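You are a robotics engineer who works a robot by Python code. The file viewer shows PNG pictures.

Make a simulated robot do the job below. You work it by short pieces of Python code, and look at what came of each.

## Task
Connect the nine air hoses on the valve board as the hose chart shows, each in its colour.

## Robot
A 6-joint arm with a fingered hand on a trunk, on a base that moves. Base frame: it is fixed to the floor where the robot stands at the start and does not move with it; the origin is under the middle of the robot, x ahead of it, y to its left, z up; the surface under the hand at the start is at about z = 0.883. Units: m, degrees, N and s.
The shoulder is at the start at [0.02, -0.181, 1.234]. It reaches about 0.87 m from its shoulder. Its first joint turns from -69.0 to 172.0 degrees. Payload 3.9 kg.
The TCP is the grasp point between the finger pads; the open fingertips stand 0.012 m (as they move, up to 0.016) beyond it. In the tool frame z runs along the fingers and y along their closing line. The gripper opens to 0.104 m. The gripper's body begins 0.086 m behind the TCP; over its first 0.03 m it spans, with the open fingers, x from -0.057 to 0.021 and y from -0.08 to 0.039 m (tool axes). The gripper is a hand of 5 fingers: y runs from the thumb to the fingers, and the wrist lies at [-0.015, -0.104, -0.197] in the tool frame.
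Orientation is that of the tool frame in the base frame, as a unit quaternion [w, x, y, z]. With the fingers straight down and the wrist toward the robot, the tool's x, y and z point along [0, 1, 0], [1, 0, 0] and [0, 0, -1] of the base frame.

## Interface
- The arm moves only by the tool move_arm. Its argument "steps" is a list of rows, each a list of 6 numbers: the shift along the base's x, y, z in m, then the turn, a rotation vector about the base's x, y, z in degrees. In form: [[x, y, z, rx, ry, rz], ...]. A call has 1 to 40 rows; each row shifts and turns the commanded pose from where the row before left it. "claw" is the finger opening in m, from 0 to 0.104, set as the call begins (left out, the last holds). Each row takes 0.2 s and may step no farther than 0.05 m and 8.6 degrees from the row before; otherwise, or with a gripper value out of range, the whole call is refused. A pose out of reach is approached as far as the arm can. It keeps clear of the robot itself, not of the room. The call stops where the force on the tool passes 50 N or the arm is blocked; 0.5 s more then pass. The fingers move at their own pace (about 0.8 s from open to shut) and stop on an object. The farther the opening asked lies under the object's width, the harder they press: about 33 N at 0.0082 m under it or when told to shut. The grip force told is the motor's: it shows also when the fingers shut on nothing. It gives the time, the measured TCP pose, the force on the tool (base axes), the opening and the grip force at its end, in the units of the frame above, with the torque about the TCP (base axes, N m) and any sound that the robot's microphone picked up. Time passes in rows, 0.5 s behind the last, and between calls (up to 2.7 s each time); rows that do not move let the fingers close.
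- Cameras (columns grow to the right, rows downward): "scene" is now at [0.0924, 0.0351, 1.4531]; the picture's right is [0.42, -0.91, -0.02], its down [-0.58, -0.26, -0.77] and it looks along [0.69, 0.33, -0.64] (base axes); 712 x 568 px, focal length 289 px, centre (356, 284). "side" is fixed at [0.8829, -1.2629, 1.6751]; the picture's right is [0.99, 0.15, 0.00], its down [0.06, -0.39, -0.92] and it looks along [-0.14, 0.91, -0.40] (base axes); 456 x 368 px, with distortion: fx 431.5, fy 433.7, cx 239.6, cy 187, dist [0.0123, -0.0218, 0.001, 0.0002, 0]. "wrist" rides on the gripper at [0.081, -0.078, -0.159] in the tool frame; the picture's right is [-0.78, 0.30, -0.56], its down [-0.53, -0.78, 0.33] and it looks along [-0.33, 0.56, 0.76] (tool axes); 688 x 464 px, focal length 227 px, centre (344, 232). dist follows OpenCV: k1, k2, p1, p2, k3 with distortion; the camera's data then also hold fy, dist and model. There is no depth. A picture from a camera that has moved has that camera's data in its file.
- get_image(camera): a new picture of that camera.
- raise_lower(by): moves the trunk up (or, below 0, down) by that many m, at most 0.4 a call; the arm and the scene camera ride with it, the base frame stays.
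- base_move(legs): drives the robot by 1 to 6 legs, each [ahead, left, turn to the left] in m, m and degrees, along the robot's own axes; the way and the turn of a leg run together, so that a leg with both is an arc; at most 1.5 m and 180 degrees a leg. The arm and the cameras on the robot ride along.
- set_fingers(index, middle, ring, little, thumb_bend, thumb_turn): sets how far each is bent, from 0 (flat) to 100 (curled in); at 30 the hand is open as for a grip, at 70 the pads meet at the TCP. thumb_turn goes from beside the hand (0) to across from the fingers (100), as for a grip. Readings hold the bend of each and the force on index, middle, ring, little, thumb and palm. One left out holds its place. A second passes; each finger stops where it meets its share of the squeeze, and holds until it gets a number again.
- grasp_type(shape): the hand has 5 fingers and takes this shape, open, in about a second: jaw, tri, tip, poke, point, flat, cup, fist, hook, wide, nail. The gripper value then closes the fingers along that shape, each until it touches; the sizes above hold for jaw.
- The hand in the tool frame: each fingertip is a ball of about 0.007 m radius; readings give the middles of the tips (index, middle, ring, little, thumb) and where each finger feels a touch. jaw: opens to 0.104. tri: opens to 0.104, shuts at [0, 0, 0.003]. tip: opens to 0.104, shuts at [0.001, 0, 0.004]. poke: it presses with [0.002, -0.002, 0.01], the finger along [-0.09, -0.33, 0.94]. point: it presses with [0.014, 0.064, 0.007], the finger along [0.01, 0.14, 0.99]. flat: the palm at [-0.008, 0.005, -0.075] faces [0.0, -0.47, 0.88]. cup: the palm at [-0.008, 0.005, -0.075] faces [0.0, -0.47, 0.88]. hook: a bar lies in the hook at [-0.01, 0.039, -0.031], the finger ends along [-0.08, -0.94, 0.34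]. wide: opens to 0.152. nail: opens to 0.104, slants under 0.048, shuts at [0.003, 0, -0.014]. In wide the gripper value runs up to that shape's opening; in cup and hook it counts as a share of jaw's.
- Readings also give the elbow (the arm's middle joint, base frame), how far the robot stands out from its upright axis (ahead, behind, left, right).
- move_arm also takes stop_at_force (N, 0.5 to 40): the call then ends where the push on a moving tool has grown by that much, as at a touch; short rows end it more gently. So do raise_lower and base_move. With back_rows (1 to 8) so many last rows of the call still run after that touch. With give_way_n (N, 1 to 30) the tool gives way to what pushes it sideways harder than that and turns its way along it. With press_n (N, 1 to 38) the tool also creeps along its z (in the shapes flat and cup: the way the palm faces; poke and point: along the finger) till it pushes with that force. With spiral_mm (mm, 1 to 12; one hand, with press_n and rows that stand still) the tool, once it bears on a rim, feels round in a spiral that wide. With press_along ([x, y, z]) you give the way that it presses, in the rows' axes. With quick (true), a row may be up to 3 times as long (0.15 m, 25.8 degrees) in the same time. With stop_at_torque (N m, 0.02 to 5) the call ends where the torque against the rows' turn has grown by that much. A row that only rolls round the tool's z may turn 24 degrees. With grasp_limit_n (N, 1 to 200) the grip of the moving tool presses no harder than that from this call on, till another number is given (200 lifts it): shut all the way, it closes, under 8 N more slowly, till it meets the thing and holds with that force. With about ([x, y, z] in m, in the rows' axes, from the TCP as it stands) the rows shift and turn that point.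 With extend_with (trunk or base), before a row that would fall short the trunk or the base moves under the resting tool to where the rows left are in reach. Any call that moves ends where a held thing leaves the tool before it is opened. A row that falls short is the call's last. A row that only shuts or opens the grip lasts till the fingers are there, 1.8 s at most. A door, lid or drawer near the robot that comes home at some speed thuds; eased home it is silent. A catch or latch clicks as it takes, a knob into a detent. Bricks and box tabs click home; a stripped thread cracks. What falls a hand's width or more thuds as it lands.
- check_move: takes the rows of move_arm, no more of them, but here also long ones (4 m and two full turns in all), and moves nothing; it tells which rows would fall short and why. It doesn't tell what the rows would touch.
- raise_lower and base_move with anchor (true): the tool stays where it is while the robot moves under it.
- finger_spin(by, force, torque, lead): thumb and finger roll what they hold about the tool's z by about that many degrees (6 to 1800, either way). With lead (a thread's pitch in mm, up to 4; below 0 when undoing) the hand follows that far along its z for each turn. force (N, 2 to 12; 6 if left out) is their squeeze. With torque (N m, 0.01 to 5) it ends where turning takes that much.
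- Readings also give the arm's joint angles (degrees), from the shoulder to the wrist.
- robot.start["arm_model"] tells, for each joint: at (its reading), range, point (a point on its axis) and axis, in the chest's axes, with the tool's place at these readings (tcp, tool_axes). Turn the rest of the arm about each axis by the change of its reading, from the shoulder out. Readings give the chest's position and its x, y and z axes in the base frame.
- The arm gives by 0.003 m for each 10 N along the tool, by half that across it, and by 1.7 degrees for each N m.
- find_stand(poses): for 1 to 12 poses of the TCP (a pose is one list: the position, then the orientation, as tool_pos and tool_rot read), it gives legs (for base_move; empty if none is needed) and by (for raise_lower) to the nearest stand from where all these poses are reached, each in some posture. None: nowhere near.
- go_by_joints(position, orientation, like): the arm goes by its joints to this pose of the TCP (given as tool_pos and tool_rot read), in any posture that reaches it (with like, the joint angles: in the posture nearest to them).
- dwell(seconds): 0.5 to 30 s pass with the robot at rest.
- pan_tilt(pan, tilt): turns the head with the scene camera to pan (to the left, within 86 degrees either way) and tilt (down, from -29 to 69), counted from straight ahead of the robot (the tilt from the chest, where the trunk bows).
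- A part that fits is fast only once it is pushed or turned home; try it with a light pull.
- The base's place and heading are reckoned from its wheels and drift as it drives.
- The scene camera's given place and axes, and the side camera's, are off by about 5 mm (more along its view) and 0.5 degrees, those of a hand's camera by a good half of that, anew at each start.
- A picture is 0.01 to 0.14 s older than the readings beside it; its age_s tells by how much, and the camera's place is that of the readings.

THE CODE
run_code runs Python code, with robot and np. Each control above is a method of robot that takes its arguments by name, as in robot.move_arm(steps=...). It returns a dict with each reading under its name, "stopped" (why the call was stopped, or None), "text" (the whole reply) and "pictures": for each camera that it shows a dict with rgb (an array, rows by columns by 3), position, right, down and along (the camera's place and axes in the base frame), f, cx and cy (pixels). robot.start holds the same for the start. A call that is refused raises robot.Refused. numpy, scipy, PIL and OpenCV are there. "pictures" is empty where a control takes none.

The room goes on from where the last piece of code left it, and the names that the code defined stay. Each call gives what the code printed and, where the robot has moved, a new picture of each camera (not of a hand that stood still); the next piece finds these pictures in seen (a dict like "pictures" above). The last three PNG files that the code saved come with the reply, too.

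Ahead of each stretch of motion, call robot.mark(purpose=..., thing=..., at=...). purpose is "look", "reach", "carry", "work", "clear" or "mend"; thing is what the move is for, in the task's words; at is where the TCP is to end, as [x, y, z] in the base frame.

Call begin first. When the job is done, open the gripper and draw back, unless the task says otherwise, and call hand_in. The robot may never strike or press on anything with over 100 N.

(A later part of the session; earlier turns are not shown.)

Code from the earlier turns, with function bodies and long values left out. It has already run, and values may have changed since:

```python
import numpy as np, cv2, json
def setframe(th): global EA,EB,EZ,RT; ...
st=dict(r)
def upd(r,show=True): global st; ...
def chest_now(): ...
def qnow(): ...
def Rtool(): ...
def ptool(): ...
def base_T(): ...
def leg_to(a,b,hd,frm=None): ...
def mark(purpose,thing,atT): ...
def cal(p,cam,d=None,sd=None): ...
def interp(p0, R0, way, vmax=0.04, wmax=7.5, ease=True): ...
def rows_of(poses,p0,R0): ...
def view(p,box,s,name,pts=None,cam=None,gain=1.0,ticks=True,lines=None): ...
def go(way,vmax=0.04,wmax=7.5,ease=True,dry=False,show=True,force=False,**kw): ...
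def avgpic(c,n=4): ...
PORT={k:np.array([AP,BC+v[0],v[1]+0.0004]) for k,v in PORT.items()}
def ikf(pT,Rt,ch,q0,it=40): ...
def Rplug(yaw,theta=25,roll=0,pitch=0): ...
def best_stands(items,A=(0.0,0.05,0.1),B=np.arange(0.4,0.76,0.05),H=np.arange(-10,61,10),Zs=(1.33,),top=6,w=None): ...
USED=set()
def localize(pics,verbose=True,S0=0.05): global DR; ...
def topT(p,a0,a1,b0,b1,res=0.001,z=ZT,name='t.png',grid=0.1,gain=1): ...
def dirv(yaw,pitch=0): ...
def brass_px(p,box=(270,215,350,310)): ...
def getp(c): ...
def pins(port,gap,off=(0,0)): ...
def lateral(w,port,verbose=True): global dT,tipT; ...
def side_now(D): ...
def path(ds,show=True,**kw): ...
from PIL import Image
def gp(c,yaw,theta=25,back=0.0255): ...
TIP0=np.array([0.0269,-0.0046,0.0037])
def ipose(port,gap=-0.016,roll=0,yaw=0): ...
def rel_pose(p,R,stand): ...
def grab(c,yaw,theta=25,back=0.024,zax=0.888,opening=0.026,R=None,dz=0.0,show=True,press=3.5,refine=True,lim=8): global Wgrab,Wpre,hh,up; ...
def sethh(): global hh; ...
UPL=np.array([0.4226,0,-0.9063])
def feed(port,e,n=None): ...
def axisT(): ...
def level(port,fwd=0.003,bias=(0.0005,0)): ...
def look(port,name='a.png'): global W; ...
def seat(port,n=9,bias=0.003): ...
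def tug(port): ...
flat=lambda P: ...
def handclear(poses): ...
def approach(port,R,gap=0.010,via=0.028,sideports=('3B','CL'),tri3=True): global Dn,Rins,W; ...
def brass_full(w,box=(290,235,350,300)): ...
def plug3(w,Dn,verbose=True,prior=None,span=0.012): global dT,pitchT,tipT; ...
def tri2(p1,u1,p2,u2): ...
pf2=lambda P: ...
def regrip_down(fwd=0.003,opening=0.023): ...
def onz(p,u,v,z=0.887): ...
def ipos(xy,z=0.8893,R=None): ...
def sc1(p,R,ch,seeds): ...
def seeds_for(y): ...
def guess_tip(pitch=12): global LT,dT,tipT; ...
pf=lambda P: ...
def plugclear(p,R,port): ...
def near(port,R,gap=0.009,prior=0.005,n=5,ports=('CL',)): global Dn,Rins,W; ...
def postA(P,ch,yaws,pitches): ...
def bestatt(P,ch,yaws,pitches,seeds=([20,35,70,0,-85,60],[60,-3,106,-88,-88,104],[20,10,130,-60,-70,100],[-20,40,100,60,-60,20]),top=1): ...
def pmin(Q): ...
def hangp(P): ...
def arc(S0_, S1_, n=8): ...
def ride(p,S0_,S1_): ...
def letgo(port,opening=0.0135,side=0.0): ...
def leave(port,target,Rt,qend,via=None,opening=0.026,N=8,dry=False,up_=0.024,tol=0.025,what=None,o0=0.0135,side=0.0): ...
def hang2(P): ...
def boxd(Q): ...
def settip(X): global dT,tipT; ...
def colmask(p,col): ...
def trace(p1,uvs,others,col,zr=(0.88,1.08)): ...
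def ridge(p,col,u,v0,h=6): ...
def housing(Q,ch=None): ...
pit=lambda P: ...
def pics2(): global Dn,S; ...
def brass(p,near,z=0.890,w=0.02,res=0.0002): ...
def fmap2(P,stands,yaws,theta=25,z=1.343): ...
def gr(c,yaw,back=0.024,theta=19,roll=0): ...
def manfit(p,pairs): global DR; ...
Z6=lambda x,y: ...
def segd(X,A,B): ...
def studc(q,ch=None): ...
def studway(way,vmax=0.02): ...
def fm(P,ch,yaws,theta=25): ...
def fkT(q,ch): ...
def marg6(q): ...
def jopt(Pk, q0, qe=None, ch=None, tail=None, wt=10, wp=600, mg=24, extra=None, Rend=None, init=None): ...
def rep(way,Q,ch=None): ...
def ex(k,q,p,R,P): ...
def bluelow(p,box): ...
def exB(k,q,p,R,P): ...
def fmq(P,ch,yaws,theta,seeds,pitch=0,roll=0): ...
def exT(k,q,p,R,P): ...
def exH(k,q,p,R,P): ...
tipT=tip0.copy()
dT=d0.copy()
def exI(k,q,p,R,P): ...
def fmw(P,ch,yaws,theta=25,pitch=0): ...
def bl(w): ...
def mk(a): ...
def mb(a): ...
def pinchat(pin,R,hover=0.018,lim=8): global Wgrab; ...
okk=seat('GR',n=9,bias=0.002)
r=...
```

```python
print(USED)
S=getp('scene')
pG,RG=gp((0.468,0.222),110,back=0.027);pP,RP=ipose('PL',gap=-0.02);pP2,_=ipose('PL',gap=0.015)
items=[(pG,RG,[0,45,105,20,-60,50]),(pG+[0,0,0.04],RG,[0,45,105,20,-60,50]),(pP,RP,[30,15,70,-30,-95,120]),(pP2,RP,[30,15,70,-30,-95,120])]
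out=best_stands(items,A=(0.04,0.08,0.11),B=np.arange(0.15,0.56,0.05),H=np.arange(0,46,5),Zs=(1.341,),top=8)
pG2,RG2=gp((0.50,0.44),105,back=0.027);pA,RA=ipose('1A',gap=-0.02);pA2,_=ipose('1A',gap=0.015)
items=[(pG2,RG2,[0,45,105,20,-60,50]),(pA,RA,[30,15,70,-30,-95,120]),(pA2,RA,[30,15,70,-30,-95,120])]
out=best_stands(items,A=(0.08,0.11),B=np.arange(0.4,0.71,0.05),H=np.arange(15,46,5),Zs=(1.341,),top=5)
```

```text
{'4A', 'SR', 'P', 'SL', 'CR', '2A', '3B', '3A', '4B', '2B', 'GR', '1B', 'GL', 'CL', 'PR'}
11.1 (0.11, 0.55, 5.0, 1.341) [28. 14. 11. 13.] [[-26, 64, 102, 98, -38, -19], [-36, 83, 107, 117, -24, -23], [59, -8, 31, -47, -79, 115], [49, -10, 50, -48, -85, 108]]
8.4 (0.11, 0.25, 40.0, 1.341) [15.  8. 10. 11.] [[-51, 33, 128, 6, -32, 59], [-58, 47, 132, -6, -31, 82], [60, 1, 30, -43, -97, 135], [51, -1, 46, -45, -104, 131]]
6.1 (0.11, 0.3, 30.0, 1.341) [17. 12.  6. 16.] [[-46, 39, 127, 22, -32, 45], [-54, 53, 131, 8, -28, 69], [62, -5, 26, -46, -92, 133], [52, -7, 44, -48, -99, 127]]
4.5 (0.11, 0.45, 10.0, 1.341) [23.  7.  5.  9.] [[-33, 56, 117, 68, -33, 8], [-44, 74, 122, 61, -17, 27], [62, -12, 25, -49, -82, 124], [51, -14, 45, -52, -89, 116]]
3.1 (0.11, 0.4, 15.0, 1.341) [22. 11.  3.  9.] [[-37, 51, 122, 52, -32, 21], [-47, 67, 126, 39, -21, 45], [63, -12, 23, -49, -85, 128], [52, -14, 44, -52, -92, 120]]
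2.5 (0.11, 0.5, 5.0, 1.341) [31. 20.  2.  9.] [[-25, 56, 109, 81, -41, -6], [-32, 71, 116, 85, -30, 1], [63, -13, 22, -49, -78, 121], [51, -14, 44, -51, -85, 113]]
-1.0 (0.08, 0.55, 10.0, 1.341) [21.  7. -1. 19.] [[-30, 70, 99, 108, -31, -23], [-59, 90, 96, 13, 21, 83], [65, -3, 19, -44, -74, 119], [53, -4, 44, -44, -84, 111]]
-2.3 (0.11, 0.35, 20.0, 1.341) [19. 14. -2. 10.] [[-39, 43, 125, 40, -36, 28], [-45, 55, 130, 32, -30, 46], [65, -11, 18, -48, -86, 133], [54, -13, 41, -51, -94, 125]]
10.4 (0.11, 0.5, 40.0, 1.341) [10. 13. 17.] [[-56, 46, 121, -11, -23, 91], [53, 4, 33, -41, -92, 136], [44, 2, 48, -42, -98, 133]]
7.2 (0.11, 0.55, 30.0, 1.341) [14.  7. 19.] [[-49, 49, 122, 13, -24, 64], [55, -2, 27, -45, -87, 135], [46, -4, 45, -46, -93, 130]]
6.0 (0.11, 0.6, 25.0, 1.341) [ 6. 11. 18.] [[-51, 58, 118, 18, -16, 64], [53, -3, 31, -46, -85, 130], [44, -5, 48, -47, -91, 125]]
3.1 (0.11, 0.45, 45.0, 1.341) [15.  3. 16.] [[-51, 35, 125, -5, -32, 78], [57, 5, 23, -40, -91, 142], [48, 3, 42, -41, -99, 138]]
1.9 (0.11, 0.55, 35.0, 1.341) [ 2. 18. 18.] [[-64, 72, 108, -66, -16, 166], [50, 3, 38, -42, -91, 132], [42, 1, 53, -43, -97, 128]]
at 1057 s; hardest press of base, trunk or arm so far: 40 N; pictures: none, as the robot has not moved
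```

```python
RP=Rplug(0,roll=8);pP=PORT['PL']+[0.024,0,0]-RP@TIP0;pP2=pP-[0.04,0,0]
pG2,RG2=gp((0.50,0.42),105,back=0.027)
items=[(pG,RG,[-26,60,102,95,-40,-15]),(pG+[0,0,0.035],RG,[-26,60,102,95,-40,-15]),(pP,RP,[50,-5,50,-40,-85,115]),(pP2,RP,[50,-5,50,-40,-85,115]),(pG2,RG2,[-10,45,115,60,-50,10])]
out=best_stands(items,A=(0.09,0.11),B=np.arange(0.44,0.62,0.02),H=np.arange(0,21,2.5),Zs=(1.341,),top=8)
```

```text
17.1 (0.11, 0.6, 5.0, 1.341) [31. 23. 17. 20. 29.] [[-24, 68, 92, 112, -41, -32], [-32, 82, 96, 130, -33, -38], [58, -2, 37, -34, -78, 109], [48, -3, 57, -34, -86, 103], [-14, 29, 115, 50, -59, 6]]
16.2 (0.11, 0.58, 5.0, 1.341) [29. 19. 16. 18. 28.] [[-25, 67, 96, 107, -39, -27], [-33, 82, 100, 125, -29, -33], [59, -4, 36, -35, -79, 110], [48, -5, 56, -36, -87, 105], [-13, 24, 116, 46, -63, 5]]
14.8 (0.11, 0.56, 5.0, 1.341) [28. 17. 15. 16. 28.] [[-26, 65, 100, 101, -38, -22], [-34, 81, 104, 117, -27, -25], [59, -6, 35, -37, -79, 112], [49, -7, 55, -38, -87, 106], [-12, 19, 116, 42, -66, 5]]
12.9 (0.11, 0.54, 5.0, 1.341) [28. 16. 13. 14. 27.] [[-26, 63, 104, 94, -38, -16], [-34, 78, 109, 106, -26, -16], [60, -8, 33, -38, -79, 114], [49, -9, 53, -39, -87, 107], [-11, 14, 117, 38, -68, 3]]
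11.4 (0.11, 0.6, 2.5, 1.341) [38. 31. 11. 18. 30.] [[-17, 62, 92, 103, -48, -29], [-23, 72, 97, 112, -41, -28], [61, -5, 31, -35, -76, 110], [50, -5, 53, -35, -85, 104], [-11, 25, 114, 49, -64, 2]]
10.5 (0.11, 0.52, 5.0, 1.341) [29. 18. 10. 12. 23.] [[-25, 60, 107, 87, -39, -11], [-32, 74, 112, 94, -28, -7], [61, -9, 30, -39, -79, 116], [50, -11, 52, -41, -87, 109], [-10, 8, 117, 34, -70, 2]]
10.4 (0.11, 0.58, 2.5, 1.341) [36. 29. 10. 15. 30.] [[-18, 61, 96, 98, -46, -24], [-24, 71, 101, 107, -39, -22], [61, -6, 30, -37, -76, 112], [50, -8, 52, -37, -85, 105], [-10, 20, 114, 45, -67, 2]]
8.7 (0.11, 0.56, 2.5, 1.341) [36. 29.  9. 13. 29.] [[-19, 59, 99, 94, -46, -20], [-24, 70, 105, 101, -39, -17], [62, -8, 29, -38, -76, 114], [51, -10, 51, -39, -85, 106], [-9, 15, 115, 41, -69, 1]]
at 1057 s; hardest press of base, trunk or arm so far: 40 N; pictures: none, as the robot has not moved
```

```python
S4=(0.11,0.60,5);ch=chest_now()
pHv,RHv=rel_pose(pG+[0,0,0.03],RG,S4);print(pHv)
pA=ptool();RA=Rtool();p2=pA+[-0.012,0,0]+RA@UPL*0.024;q2_,e_,_=ikf(p2,RA,ch,qnow())
Pk=np.array([(0.765,0.685,1.115),(0.70,0.64,1.14),(0.645,0.585,1.13),(0.625,0.54,1.07),(0.62,0.515,0.99),pHv])
way,Q=jopt(Pk,q2_,[-32,80,96,128,-33,-38],extra=exI,wp=200,Rend=RHv,mg=20);way=[fkT(q,ch)[:2] for q in Q];rep(way,Q)
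print(handclear(way)[0]);ride(way[2][0],base_T(),S4)
wayL=[(p2,RA,0.02)]+way[:3];print(go(wayL,dry=True))
```

```text
[0.6159 0.5033 0.9048]
[0.786 0.687 1.109] axis yaw,pitch [38. 10.] z [ 0.26  0.59 -0.76] [  32.   18.  100.    2. -100.   95.] m 15 body 0.139 stud 0.76 hand a 0.817
[0.705 0.644 1.139] axis yaw,pitch [86. -4.] z [-0.01  0.36 -0.93] [ 19.  41. 123.  32. -98.  63.] m 17 body 0.233 stud 0.63 hand a 0.768
[0.653 0.588 1.124] axis yaw,pitch [124. -25.] z [-0.16 -0.09 -0.98] [ 13.  61. 127.  57. -96.  35.] m 17 body 0.292 stud 0.59 hand a 0.727
[0.628 0.543 1.066] axis yaw,pitch [150. -18.] z [-0.32 -0.25 -0.92] [  4.  70. 118.  77. -88.  11.] m 18 body 0.281 stud 0.58 hand a 0.724
[0.62  0.522 0.985] axis yaw,pitch [152.  -4.] z [-0.43 -0.05 -0.9 ] [ -9.  74. 104.  95. -68. -11.] m 14 body 0.301 stud 0.57 hand a 0.724
[0.618 0.504 0.903] axis yaw,pitch [138.   0.] z [-0.32  0.28 -0.9 ] [-26.  75.  95. 117. -38. -30.] m 13 body 0.305 stud 0.56 hand a 0.713
hand a<=0.817 (end 0.713) z>=0.912 b<=0.715 | cam a<=0.769
[ 0.11  0.68 29.35] [0.649 0.545 1.124]
[ 0.11  0.66 25.87] [0.642 0.502 1.124]
[ 0.11  0.65 22.39] [0.633 0.459 1.124]
[ 0.11  0.64 18.91] [0.621 0.417 1.124]
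[ 0.11  0.63 15.44] [0.607 0.376 1.124]
[ 0.11  0.62 11.96] [0.59  0.335 1.124]
[0.11 0.61 8.48] [0.57  0.296 1.124]
[0.11 0.6  5.  ] [0.549 0.258 1.124]
rows 22 err 0.0 qmin [  13.    2.   46.  -33. -104.   35.] qmax [ 55.  61. 127.  57. -96. 135.] qend [ 13.  61. 127.  57. -96.  35.] step 10.0 elbow minz 1.087 wrist max a,b 0.745 0.788
    hand a<=0.839 (end 0.727) z>=1.044 b<=0.764 | cam a<=0.859
True
at 1057 s; hardest press of base, trunk or arm so far: 40 N; pictures: scene, wrist, side
```

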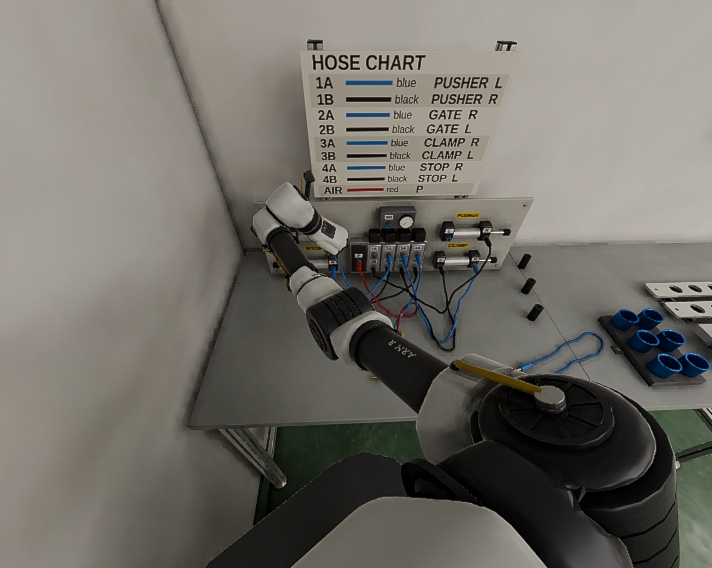

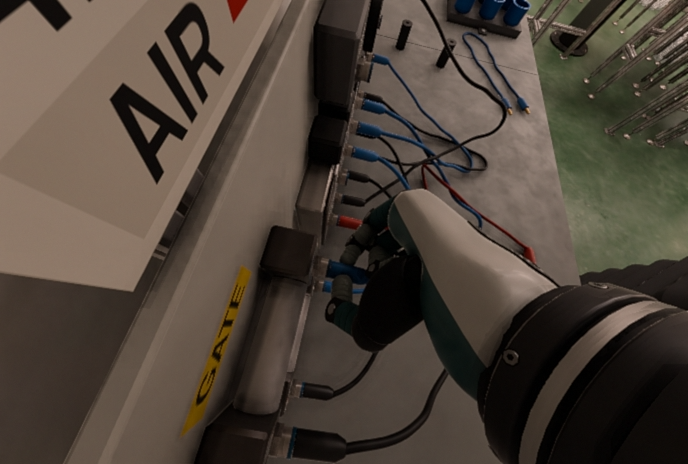

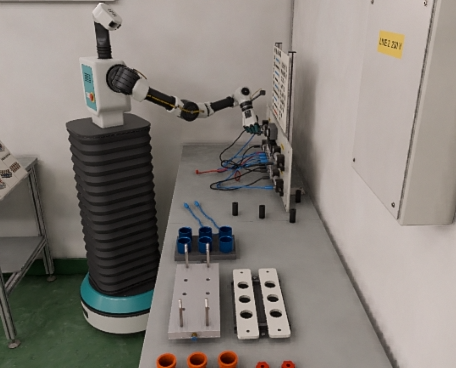

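```python
mark('clear','hose plug at GATE R',way[2][0])
r=path([[0.002,0,0.0005],[0.001,0,0]],claw=0.016,show=False);print('open',r['finger_gap'],r['finger forces'],(np.array(r['wrist_force'])@RT).round(1))
poses=interp(ptool(),Rtool(),wayL,vmax=0.04,wmax=8);rows=rows_of(poses,ptool(),Rtool())
r=upd(robot.move_arm(steps=rows[:3]),False);print(r['stopped'],r['finger forces'])
r=upd(robot.move_arm(steps=rows[3:],claw=0.024,grasp_limit_n=8))
if not r['stopped']:
    mark('reach','last blue hose: front plug',pG)
    upd(robot.base_move(legs=[leg_to(*S4)]),False);upd(robot.pan_tilt(pan=-15,tilt=45),False)
    S=cal(avgpic('scene',3),'scene');localize([S],S0=0.02)
    topT(S,0.38,0.92,-0.1,0.9,0.0007,z=0.885,name='a.png',grid=0.05,gain=1.3)
```

```text
open 0.0166 [0.1, 0.1, 0.0, 0.0, 0.0, 0.2] [ 0.1  0.6 -0.3]
None [0.0, 0.0, 0.0, 0.0, 0.0, 0.1]
t 1064.4 stop None T [0.6516 0.5877 1.1246] F [ 0.479  -1.6824  0.8   ] M [-0.0026 -0.0097  0.    ] gap 0.0234 gf 0.1 ff [0.0, 0.0, 0.1, 0.0, 0.1, 0.1] q [13.7, 59.1, 0.0, 126.9, 55.9, -98.0, 34.3]
{"joints allow a turn about the tool's z of": [10.0, -70.0], 'hardest press of base, trunk or arm so far': '40 N', 'stops so far': 1}
drift [15.1 -4.7] -2.52 n 21 rms 0.11 base [0.109 0.597 5.078]
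at 1068 s; hardest press of base, trunk or arm so far: 40 N; pictures: scene, wrist, side, a.png
```

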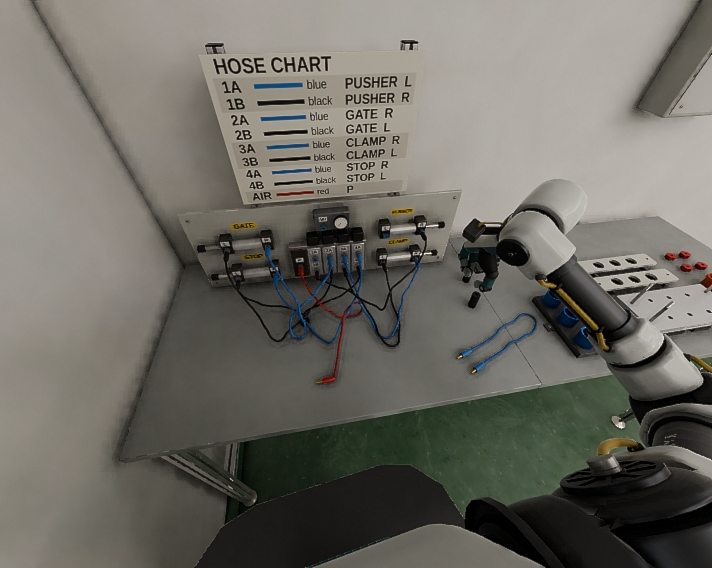

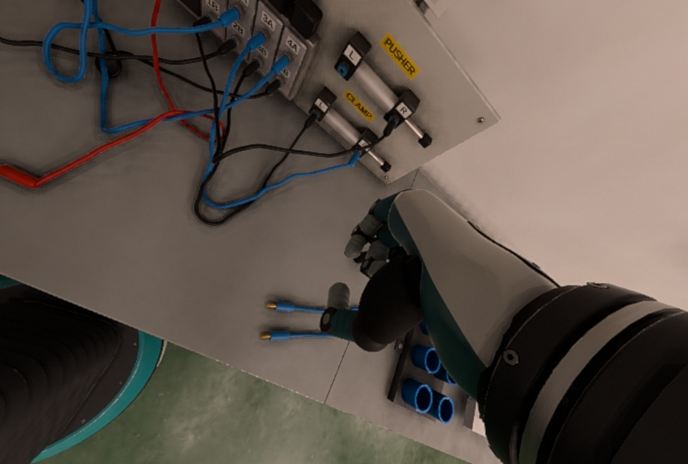

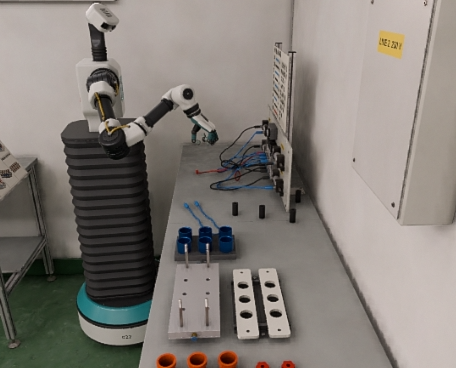

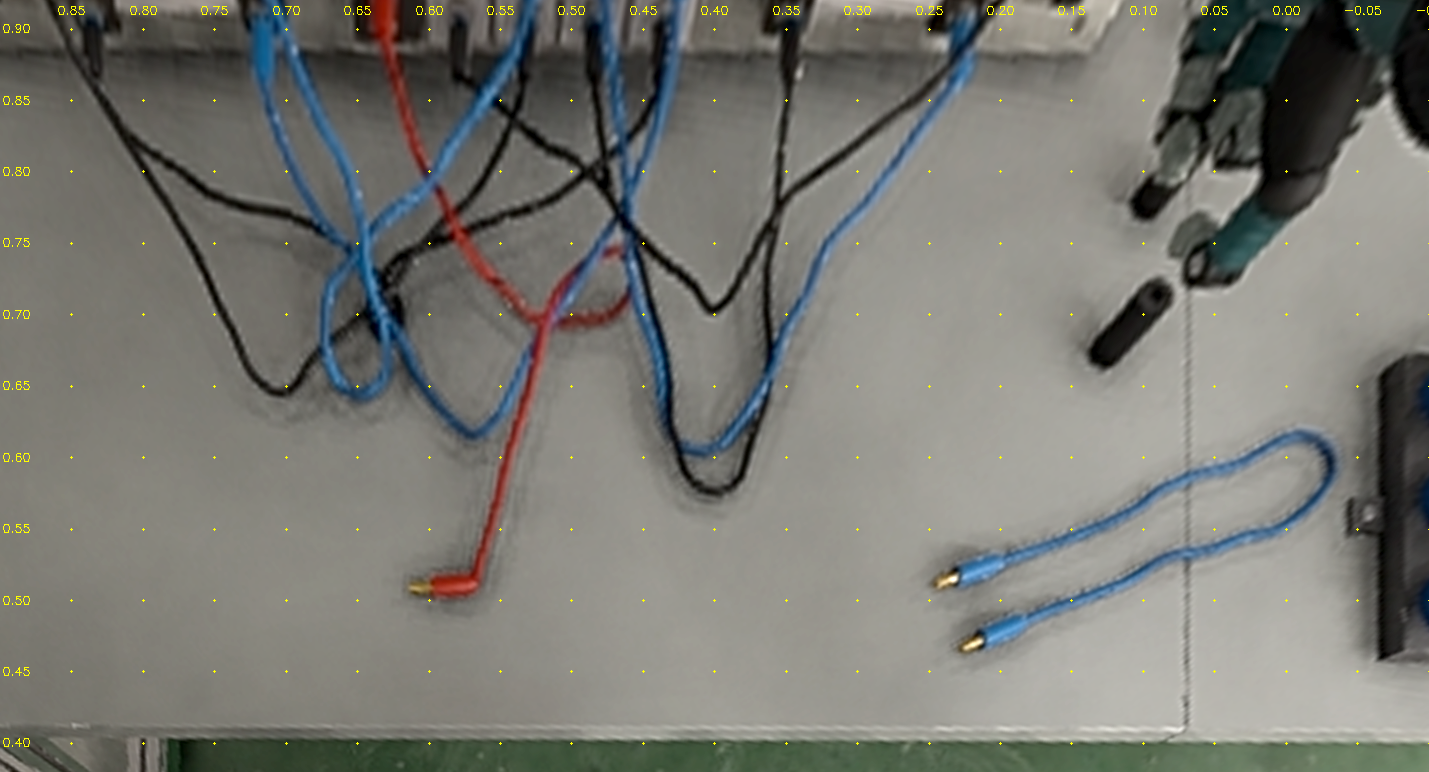

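```python
ch=chest_now();c=brass(S,(0.468,0.222),z=0.887)[0];print(c)
pG,RG=gp(c,111,back=0.027);pHv=pG+[0,0,0.028];p0=ptool()
Pk=np.array([p0+(pHv-p0)*[s**0.7,s**0.7,s] for s in (0.3,0.6,0.85,1)])
way,Q=jopt(Pk,qnow(),[-30,78,96,125,-35,-35],extra=exI,wp=200,Rend=RG,mg=18);way[-1]=(pHv,RG);rep(way,Q)
if go(way,dry=True,vmax=0.035):
    r=go(way,vmax=0.035,claw=0.024,show=False);print(r['stopped'],ptool(),qnow())
    W=getp('wrist');topT(W,0.42,0.56,0.14,0.27,0.00017,z=0.887,name='a.png',grid=0.01,gain=2);print(brass(W,c,z=0.887))
```

```text
[0.4713 0.2217]
[0.525 0.232 1.055] axis yaw,pitch [112. -18.] z [-0.35  0.   -0.94] [  4.  66. 117.  70. -86.  18.] m 22 body 0.288 stud 0.49 hand a 0.606
[0.503 0.217 0.99 ] axis yaw,pitch [118.  -8.] z [-0.4   0.12 -0.91] [ -6.  70. 107.  84. -73.   2.] m 18 body 0.297 stud 0.43 hand a 0.592
[0.488 0.207 0.936] axis yaw,pitch [117.  -2.] z [-0.32  0.28 -0.9 ] [-15.  71.  99.  98. -57. -15.] m 17 body 0.309 stud 0.37 hand a 0.571
[0.48  0.2   0.903] axis yaw,pitch [111.   0.] z [-0.15  0.39 -0.91] [-24.  73.  94. 115. -40. -30.] m 15 body 0.306 stud 0.34 hand a 0.547
rows 9 err 0.0 qmin [-25.  62.  95.  59. -94. -31.] qmax [ 11.  74. 125. 117. -39.  33.] qend [-25.  74.  95. 117. -39. -31.] step 11.0 elbow minz 1.195 wrist max a,b 0.501 0.233
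    hand a<=0.617 (end 0.547) z>=0.913 b<=0.277 | cam a<=0.510
None [0.4853 0.2014 0.9045] [-25.2  74.4  95.6 116.2 -38.7 -30. ]
(array([0.4685, 0.2221]), np.float64(114.04752077253859), array([0.0071, 0.0131]))
at 1071 s; hardest press of base, trunk or arm so far: 40 N; pictures: scene, wrist, side, a.png
```

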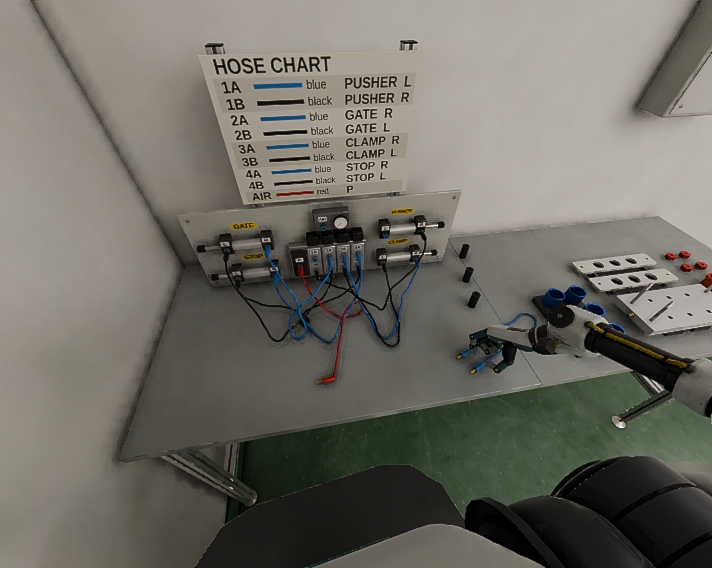

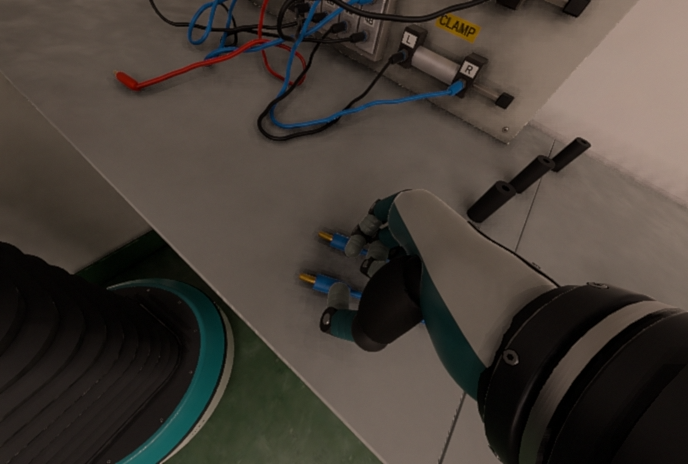

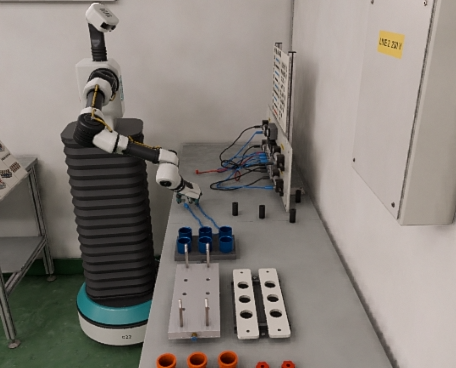

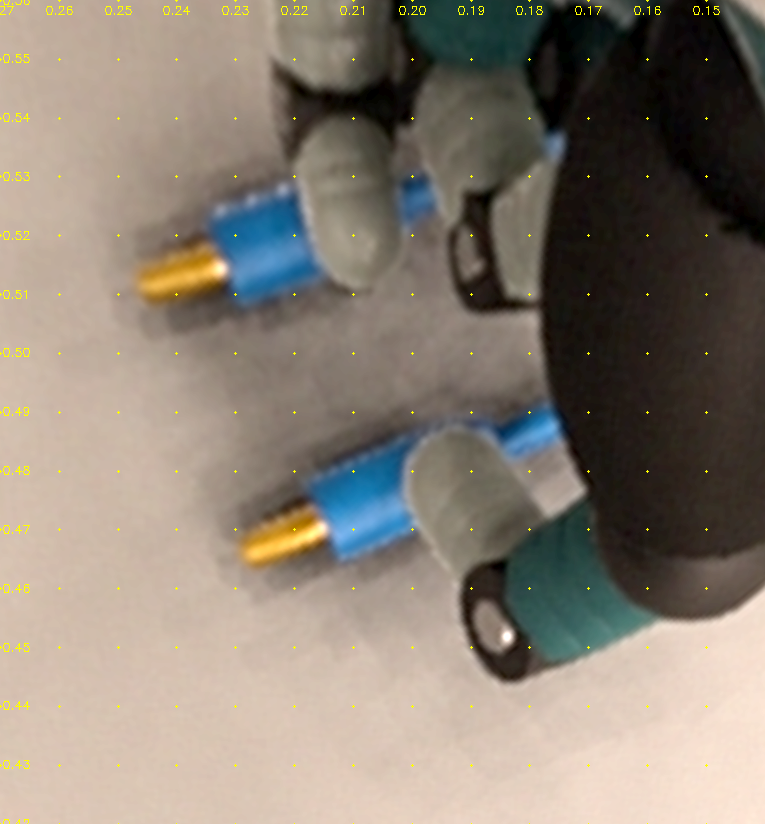

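```python
c=np.array([0.4685,0.2221])
r=grab(c,112,back=0.026,zax=0.887,opening=0.024)
Wgrab=getp('wrist');print(st['touch'],brass_px(Wgrab,(285,245,350,300)))
```

```text
refined [0.4689 0.2218] 113.6 [0.0078 0.0134] shift [ 0.0004 -0.0003]
t 1073.0 stop None T [0.4778 0.2001 0.8747] F [-0.1369 -1.3081  5.2   ] M [-0.0529  0.0346  0.01  ] gap 0.0233 gf 0.0 ff [0.6, 0.1, 0.1, 0.1, 3.9, 0.0] q [-21.1, 66.1, 0.0, 92.0, 108.4, -44.2, -31.2]
{'touch': [[-0.0028, 0.0179, -0.0082], None, None, None, [-0.0018, -0.0222, -0.0067]], "joints allow a turn about the tool's z of": [120.0, -70.0], 'hardest press of base, trunk or arm so far': '40 N', 'stops so far': 1}
t 1074.2 stop None T [0.4778 0.2017 0.8732] F [-0.7024  0.0812  3.1   ] M [-0.0076 -0.029  -0.01  ] gap 0.0104 gf 7.6 ff [6.2, 0.1, 0.1, 0.1, 5.2, 0.0] q [-21.0, 65.9, 0.0, 92.0, 108.2, -44.3, -31.2]
{'mean force': [-0.41, -0.35, 3.42], 'touch': [[0.0012, 0.0083, -0.0128], None, None, None, [0.0018, -0.01, -0.0126]], "joints allow a turn about the tool's z of": [120.0, -70.0], 'hardest press of base, trunk or arm so far': '40 N', 'stops so far': 1}
tips [[0.488  0.2035 0.8881]
 [0.4665 0.1929 0.889 ]] [[0.4871, 0.2009, 0.8853], None, None, None, [0.4699, 0.1946, 0.8854]]
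hh 0.0137 (array([312.9, 261.1]), np.float64(16.6), array([ 8.2, 16.9]))
[[0.0012, 0.0083, -0.0128], None, None, None, [0.0018, -0.01, -0.0126]] (array([312.9, 261.1]), np.float64(15.9), array([ 8.3, 16.9]))
at 1074 s; hardest press of base, trunk or arm so far: 40 N; pictures: scene, wrist, side, a.png
```

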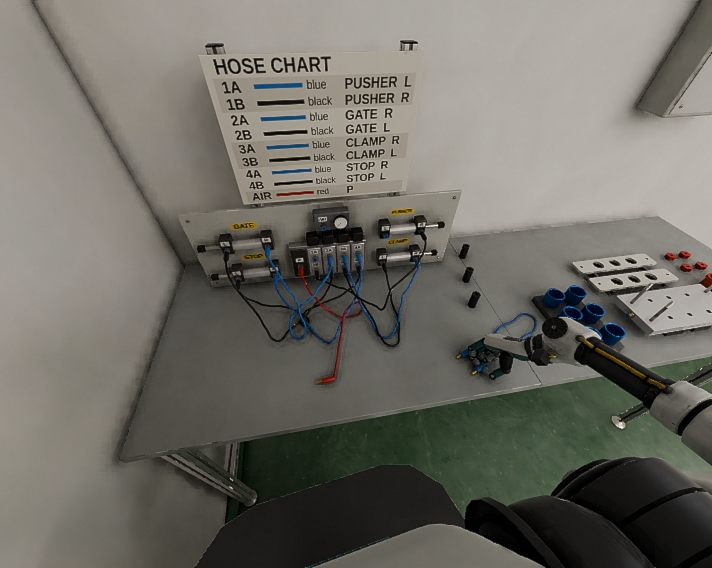

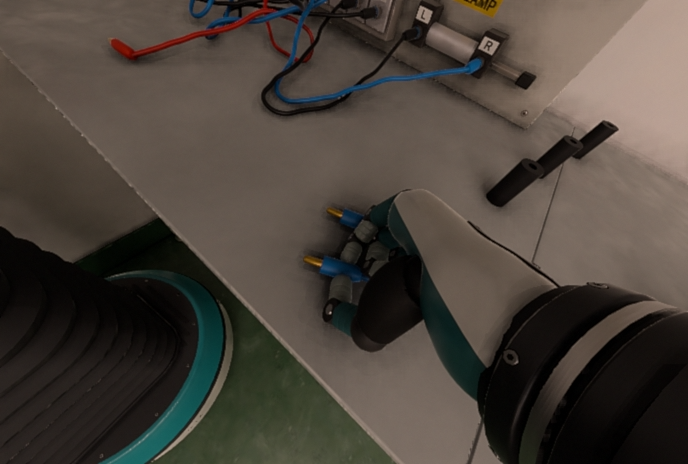

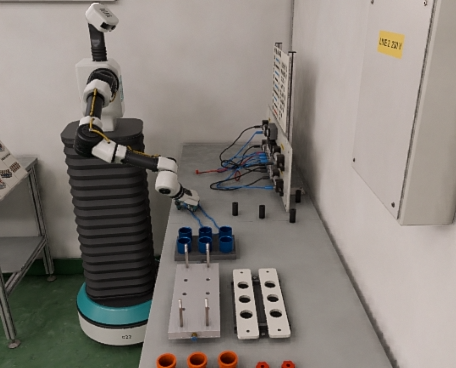

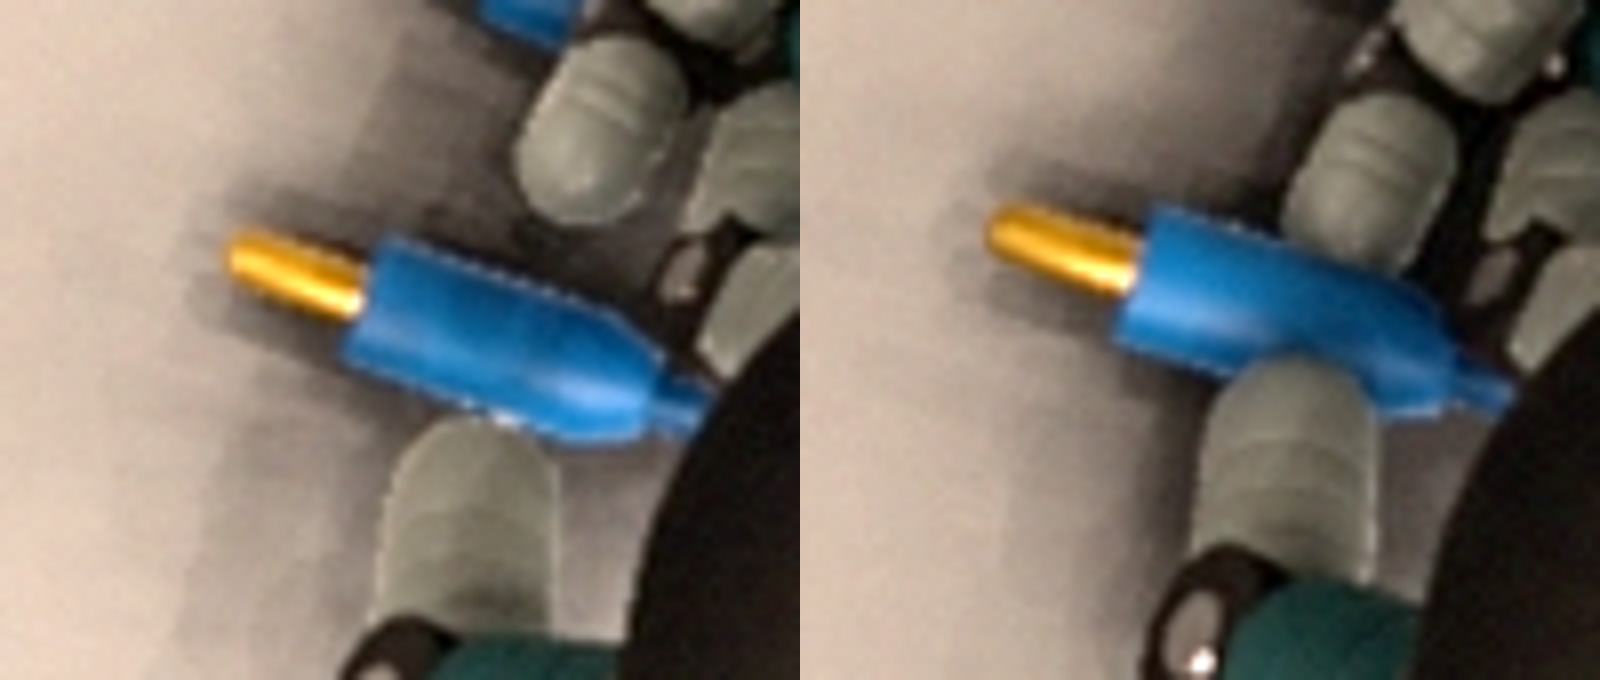

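```python
sethh();lateral(Wgrab,'PL');tip0=tipT.copy();d0=dT.copy();ch=chest_now();p0=ptool()
Pk=np.array([p0+[0,0.006,0.035],(0.485,0.24,0.98),(0.50,0.27,1.07),(0.515,0.29,1.17),(0.53,0.30,1.27),(0.54,0.30,1.37),(0.545,0.30,1.465)])
tl=[(dirv(110,3),1),(dirv(105,15),0.6),(dirv(100,30),0.6),(dirv(95,45),0.6),(dirv(90,60),0.6),(dirv(90,72),0.6),(dirv(90,80),0.6)]
wayH,QH=jopt(Pk,qnow(),[50,30,115,60,-80,90],tail=tl,extra=exI,wp=250,mg=20);wayH[0]=(wayH[0][0],wayH[0][1],0.012);rep(wayH,QH);print(go(wayH,dry=True,vmax=0.03))
```

```text
tip-port mm [-380.  -137.2 -163.8] yaw,pitch [116.8   0. ] tipT [ 0.0331 -0.0045  0.0021] [ 8.3 16.9]
[0.478 0.208 0.908] axis yaw,pitch [109.  10.] z [-0.3   0.5  -0.81] [-15.  67.  89. 111. -57. -20.] m 21 body 0.324 stud 0.33 hand a 0.554
[0.486 0.24  0.978] axis yaw,pitch [106.  23.] z [-0.43  0.64 -0.64] [ -7.  68.  89. 117. -70.  -7.] m 20 body 0.328 stud 0.34 hand a 0.571
[0.501 0.27  1.068] axis yaw,pitch [103.  36.] z [-0.51  0.74 -0.44] [  3.  69.  89. 125. -82.   7.] m 19 body 0.33 stud 0.36 hand a 0.59
[0.516 0.29  1.168] axis yaw,pitch [101.  46.] z [-0.55  0.79 -0.26] [ 15.  68.  88. 134. -89.  21.] m 20 body 0.332 stud 0.4 hand a 0.606
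[0.531 0.3   1.269] axis yaw,pitch [99. 54.] z [-0.56  0.82 -0.12] [ 27.  68.  86. 140. -93.  34.] m 20 body 0.334 stud 0.44 hand a 0.62
[0.541 0.301 1.369] axis yaw,pitch [99. 62.] z [-0.53  0.85 -0.01] [ 40.  66.  84. 144. -93.  46.] m 20 body 0.335 stud 0.47 hand a 0.628
[0.545 0.3   1.465] axis yaw,pitch [100.  69.] z [-0.51  0.85  0.1 ] [ 52.  63.  81. 145. -91.  58.] m 19 body 0.336 stud 0.48 hand a 0.631
rows 24 err 0.0 qmin [-19.  63.  81. 107. -93. -30.] qmax [ 52.  68.  91. 145. -47.  58.] qend [ 52.  63.  81. 145. -91.  58.] step 5.0 elbow minz 1.199 wrist max a,b 0.557 0.08
    hand a<=0.631 (end 0.631) z>=0.886 b<=0.303 | cam a<=0.590
True
at 1074 s; hardest press of base, trunk or arm so far: 40 N; pictures: scene, wrist, side
```

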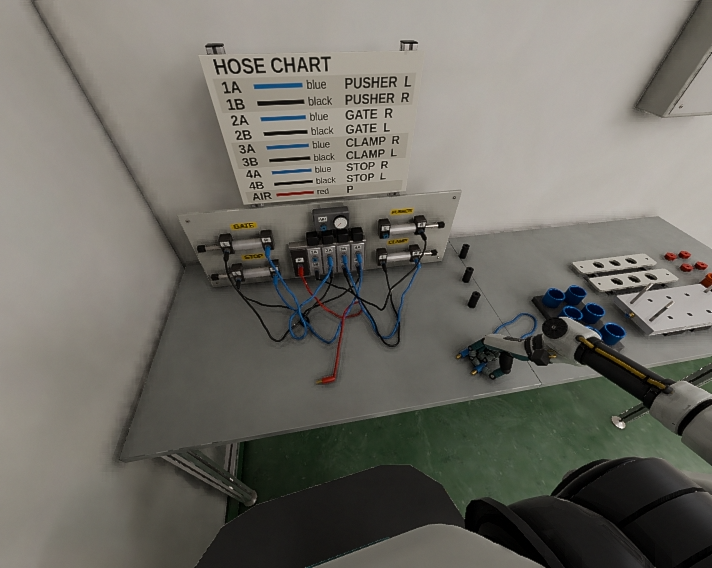

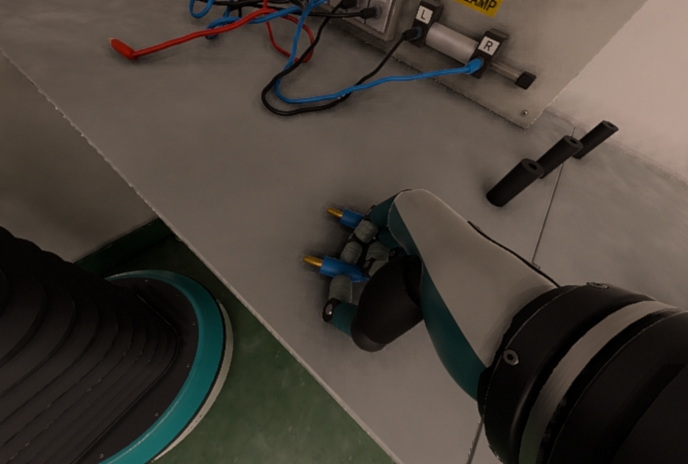

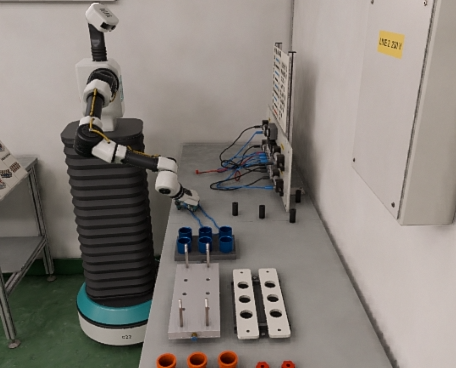

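```python
mark('carry','last blue hose: lift it to open its bend',wayH[-1][0])
r=go(wayH[:4],vmax=0.03);print(st['touch'])
S=getp('scene');W=getp('wrist');Dn=side_now(avgpic('side',1))
Image.fromarray(np.hstack([view(S,(360,180,600,420),3.6,None,gain=1.4),view(Dn,(150,100,270,244),6,None,gain=1.3)])).save('a.png');print(brass_px(W,(285,235,350,300)))
```

```text
rows 14 err 0.0 qmin [-19.  65.  88. 107. -90. -30.] qmax [ 15.  68.  91. 134. -47.  21.] qend [ 15.  68.  88. 134. -90.  21.] step 5.0 elbow minz 1.199 wrist max a,b 0.537 0.079
    hand a<=0.606 (end 0.606) z>=0.886 b<=0.295 | cam a<=0.563
t 1077.5 stop None T [0.5155 0.2848 1.1668] F [ 0.0254  0.0967 -0.6   ] M [0.0025 0.0097 0.03  ] gap 0.0078 gf 4.2 ff [4.2, 0.0, 0.0, 0.1, 4.0, 0.0] q [13.6, 69.7, 0.0, 88.1, 135.0, -88.7, 19.5]
{'touch': [[0.0027, 0.0065, -0.0127], None, None, None, [0.0019, -0.0083, -0.0145]], "joints allow a turn about the tool's z of": [50.0, -60.0], 'hardest press of base, trunk or arm so far': '40 N', 'stops so far': 1}
[[0.0027, 0.0065, -0.0127], None, None, None, [0.0019, -0.0083, -0.0145]]
(array([312.4, 260.1]), np.float64(17.3), array([ 7.2, 17.4]))
at 1079 s; hardest press of base, trunk or arm so far: 40 N; pictures: scene, wrist, side, a.png
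```

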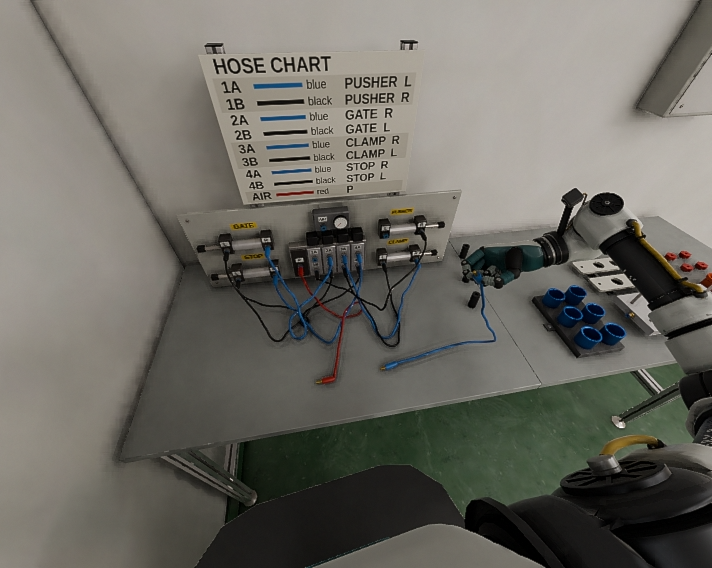

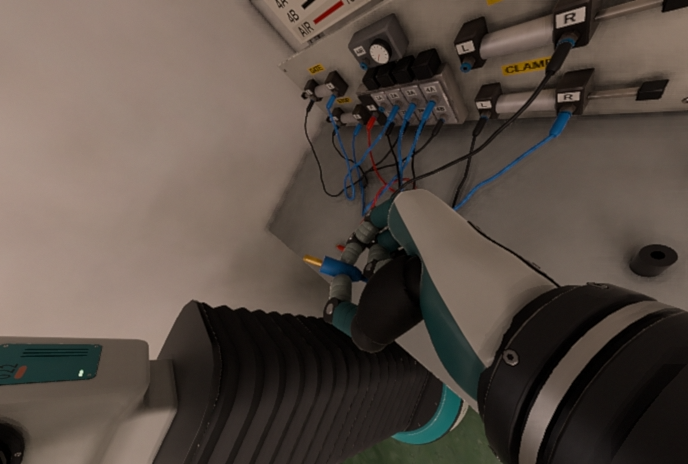

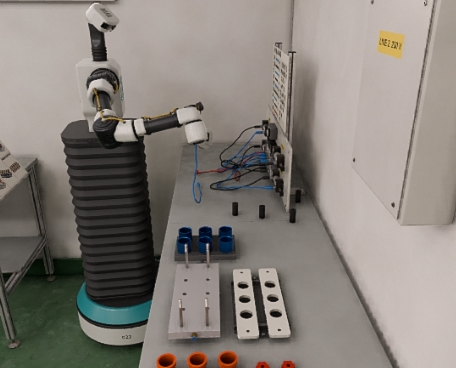

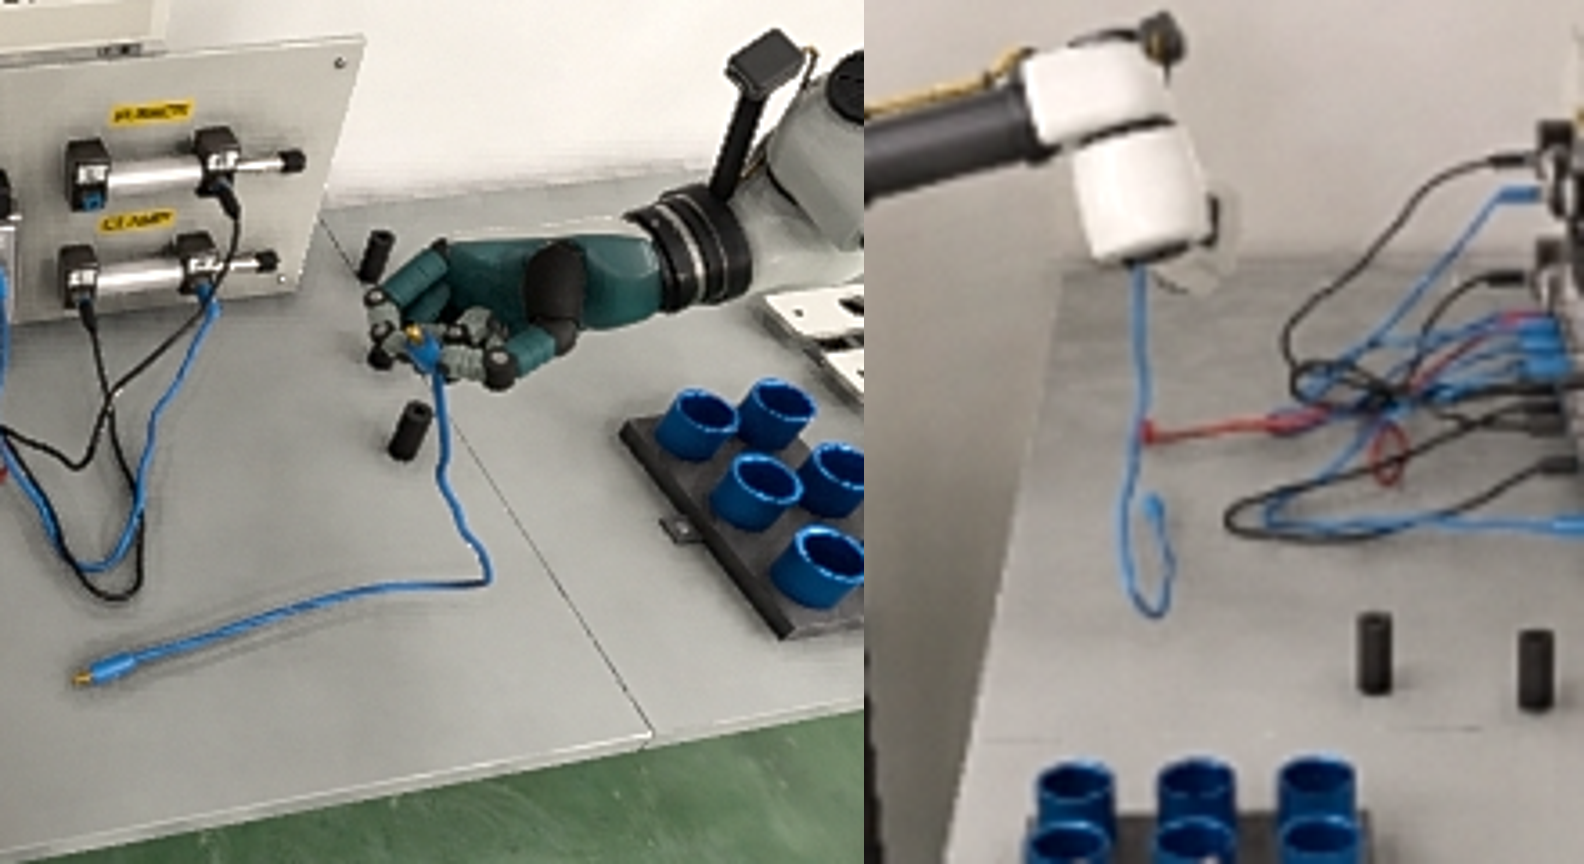

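```python
ch=chest_now();yw=np.degrees(np.arctan2(*(Rplug(0)@dT)[[1,0]]));print(yw)
Rins=Rplug(-3,roll=8);pI=pins('PL',0.02);s,qI=sc1(pI,Rins,ch,[[50,-3,55,-35,-85,105]]);print(s,qI)
Pk=np.array([(0.555,0.295,1.185),(0.605,0.315,1.185),(0.66,0.335,1.165),(0.715,0.35,1.125),(0.765,0.36,1.075),pI])
tl=[(dirv(88,40),0.5),(dirv(70,35),0.5),(dirv(50,28),0.5),(dirv(30,18),0.6),(dirv(12,8),0.7),None]
wayC,QC=jopt(Pk,qnow(),qI,tail=tl,extra=exI,wp=250,Rend=Rins,mg=20);wayC[-1]=(pI,Rins);rep(wayC,QC)
if go(wayC,dry=True,vmax=0.03):
    mark('carry','last blue hose plug to PUSHER L',pI)
    r=go(wayC[:3],vmax=0.03,show=False);print(r['stopped'],st['touch'])
    S=getp('scene');W=getp('wrist');Dn=side_now(avgpic('side',1))
    Image.fromarray(np.hstack([view(S,(300,180,540,420),3.6,None,gain=1.4),view(Dn,(160,90,280,234),6,None,gain=1.3)])).save('a.png');print(brass_px(W,(285,235,350,300)))
```

```text
5.048480838339116
19.343403382629127 [ 49.1382  -3.6566  54.3004 -35.863  -87.1749 107.1285]
[0.558 0.293 1.184] axis yaw,pitch [92. 33.] z [-0.46  0.77 -0.44] [ 24.  65.  94. 115. -90.  36.] m 23 body 0.322 stud 0.45 hand a 0.64
[0.607 0.313 1.184] axis yaw,pitch [80. 24.] z [-0.3   0.77 -0.55] [ 31.  55.  99.  93. -93.  52.] m 22 body 0.291 stud 0.48 hand a 0.679
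[0.663 0.334 1.164] axis yaw,pitch [63. 19.] z [-0.09  0.79 -0.61] [ 33.  42. 102.  68. -95.  67.] m 20 body 0.242 stud 0.48 hand a 0.722
[0.721 0.349 1.124] axis yaw,pitch [39. 16.] z [ 0.18  0.76 -0.63] [ 36.  26.  97.  38. -97.  80.] m 18 body 0.18 stud 0.53 hand a 0.757
[0.77  0.358 1.073] axis yaw,pitch [13.  7.] z [ 0.39  0.56 -0.73] [ 42.   9.  81.   3. -95.  93.] m 20 body 0.128 stud 0.6 hand a 0.779
[0.792 0.364 1.037] axis yaw,pitch [-3.  0.] z [ 0.43  0.1  -0.9 ] [ 49.  -4.  55. -36. -87. 107.] m 19 body 0.115 stud 0.67 hand a 0.798
rows 19 err 0.0 qmin [ 17.  -4.  54. -36. -97.  23.] qmax [ 49.  68. 101. 131. -87. 107.] qend [ 49.  -4.  54. -36. -87. 107.] step 11.0 elbow minz 1.112 wrist max a,b 0.699 0.449
    hand a<=0.798 (end 0.798) z>=1.042 b<=0.417 | cam a<=0.817
None [[0.0027, 0.005, -0.0126], None, None, None, [0.003, -0.0078, -0.0129]]
(array([313.2, 260.6]), np.float64(16.7), array([ 8.8, 17.9]))
at 1082 s; hardest press of base, trunk or arm so far: 40 N; pictures: scene, wrist, side, a.png
```

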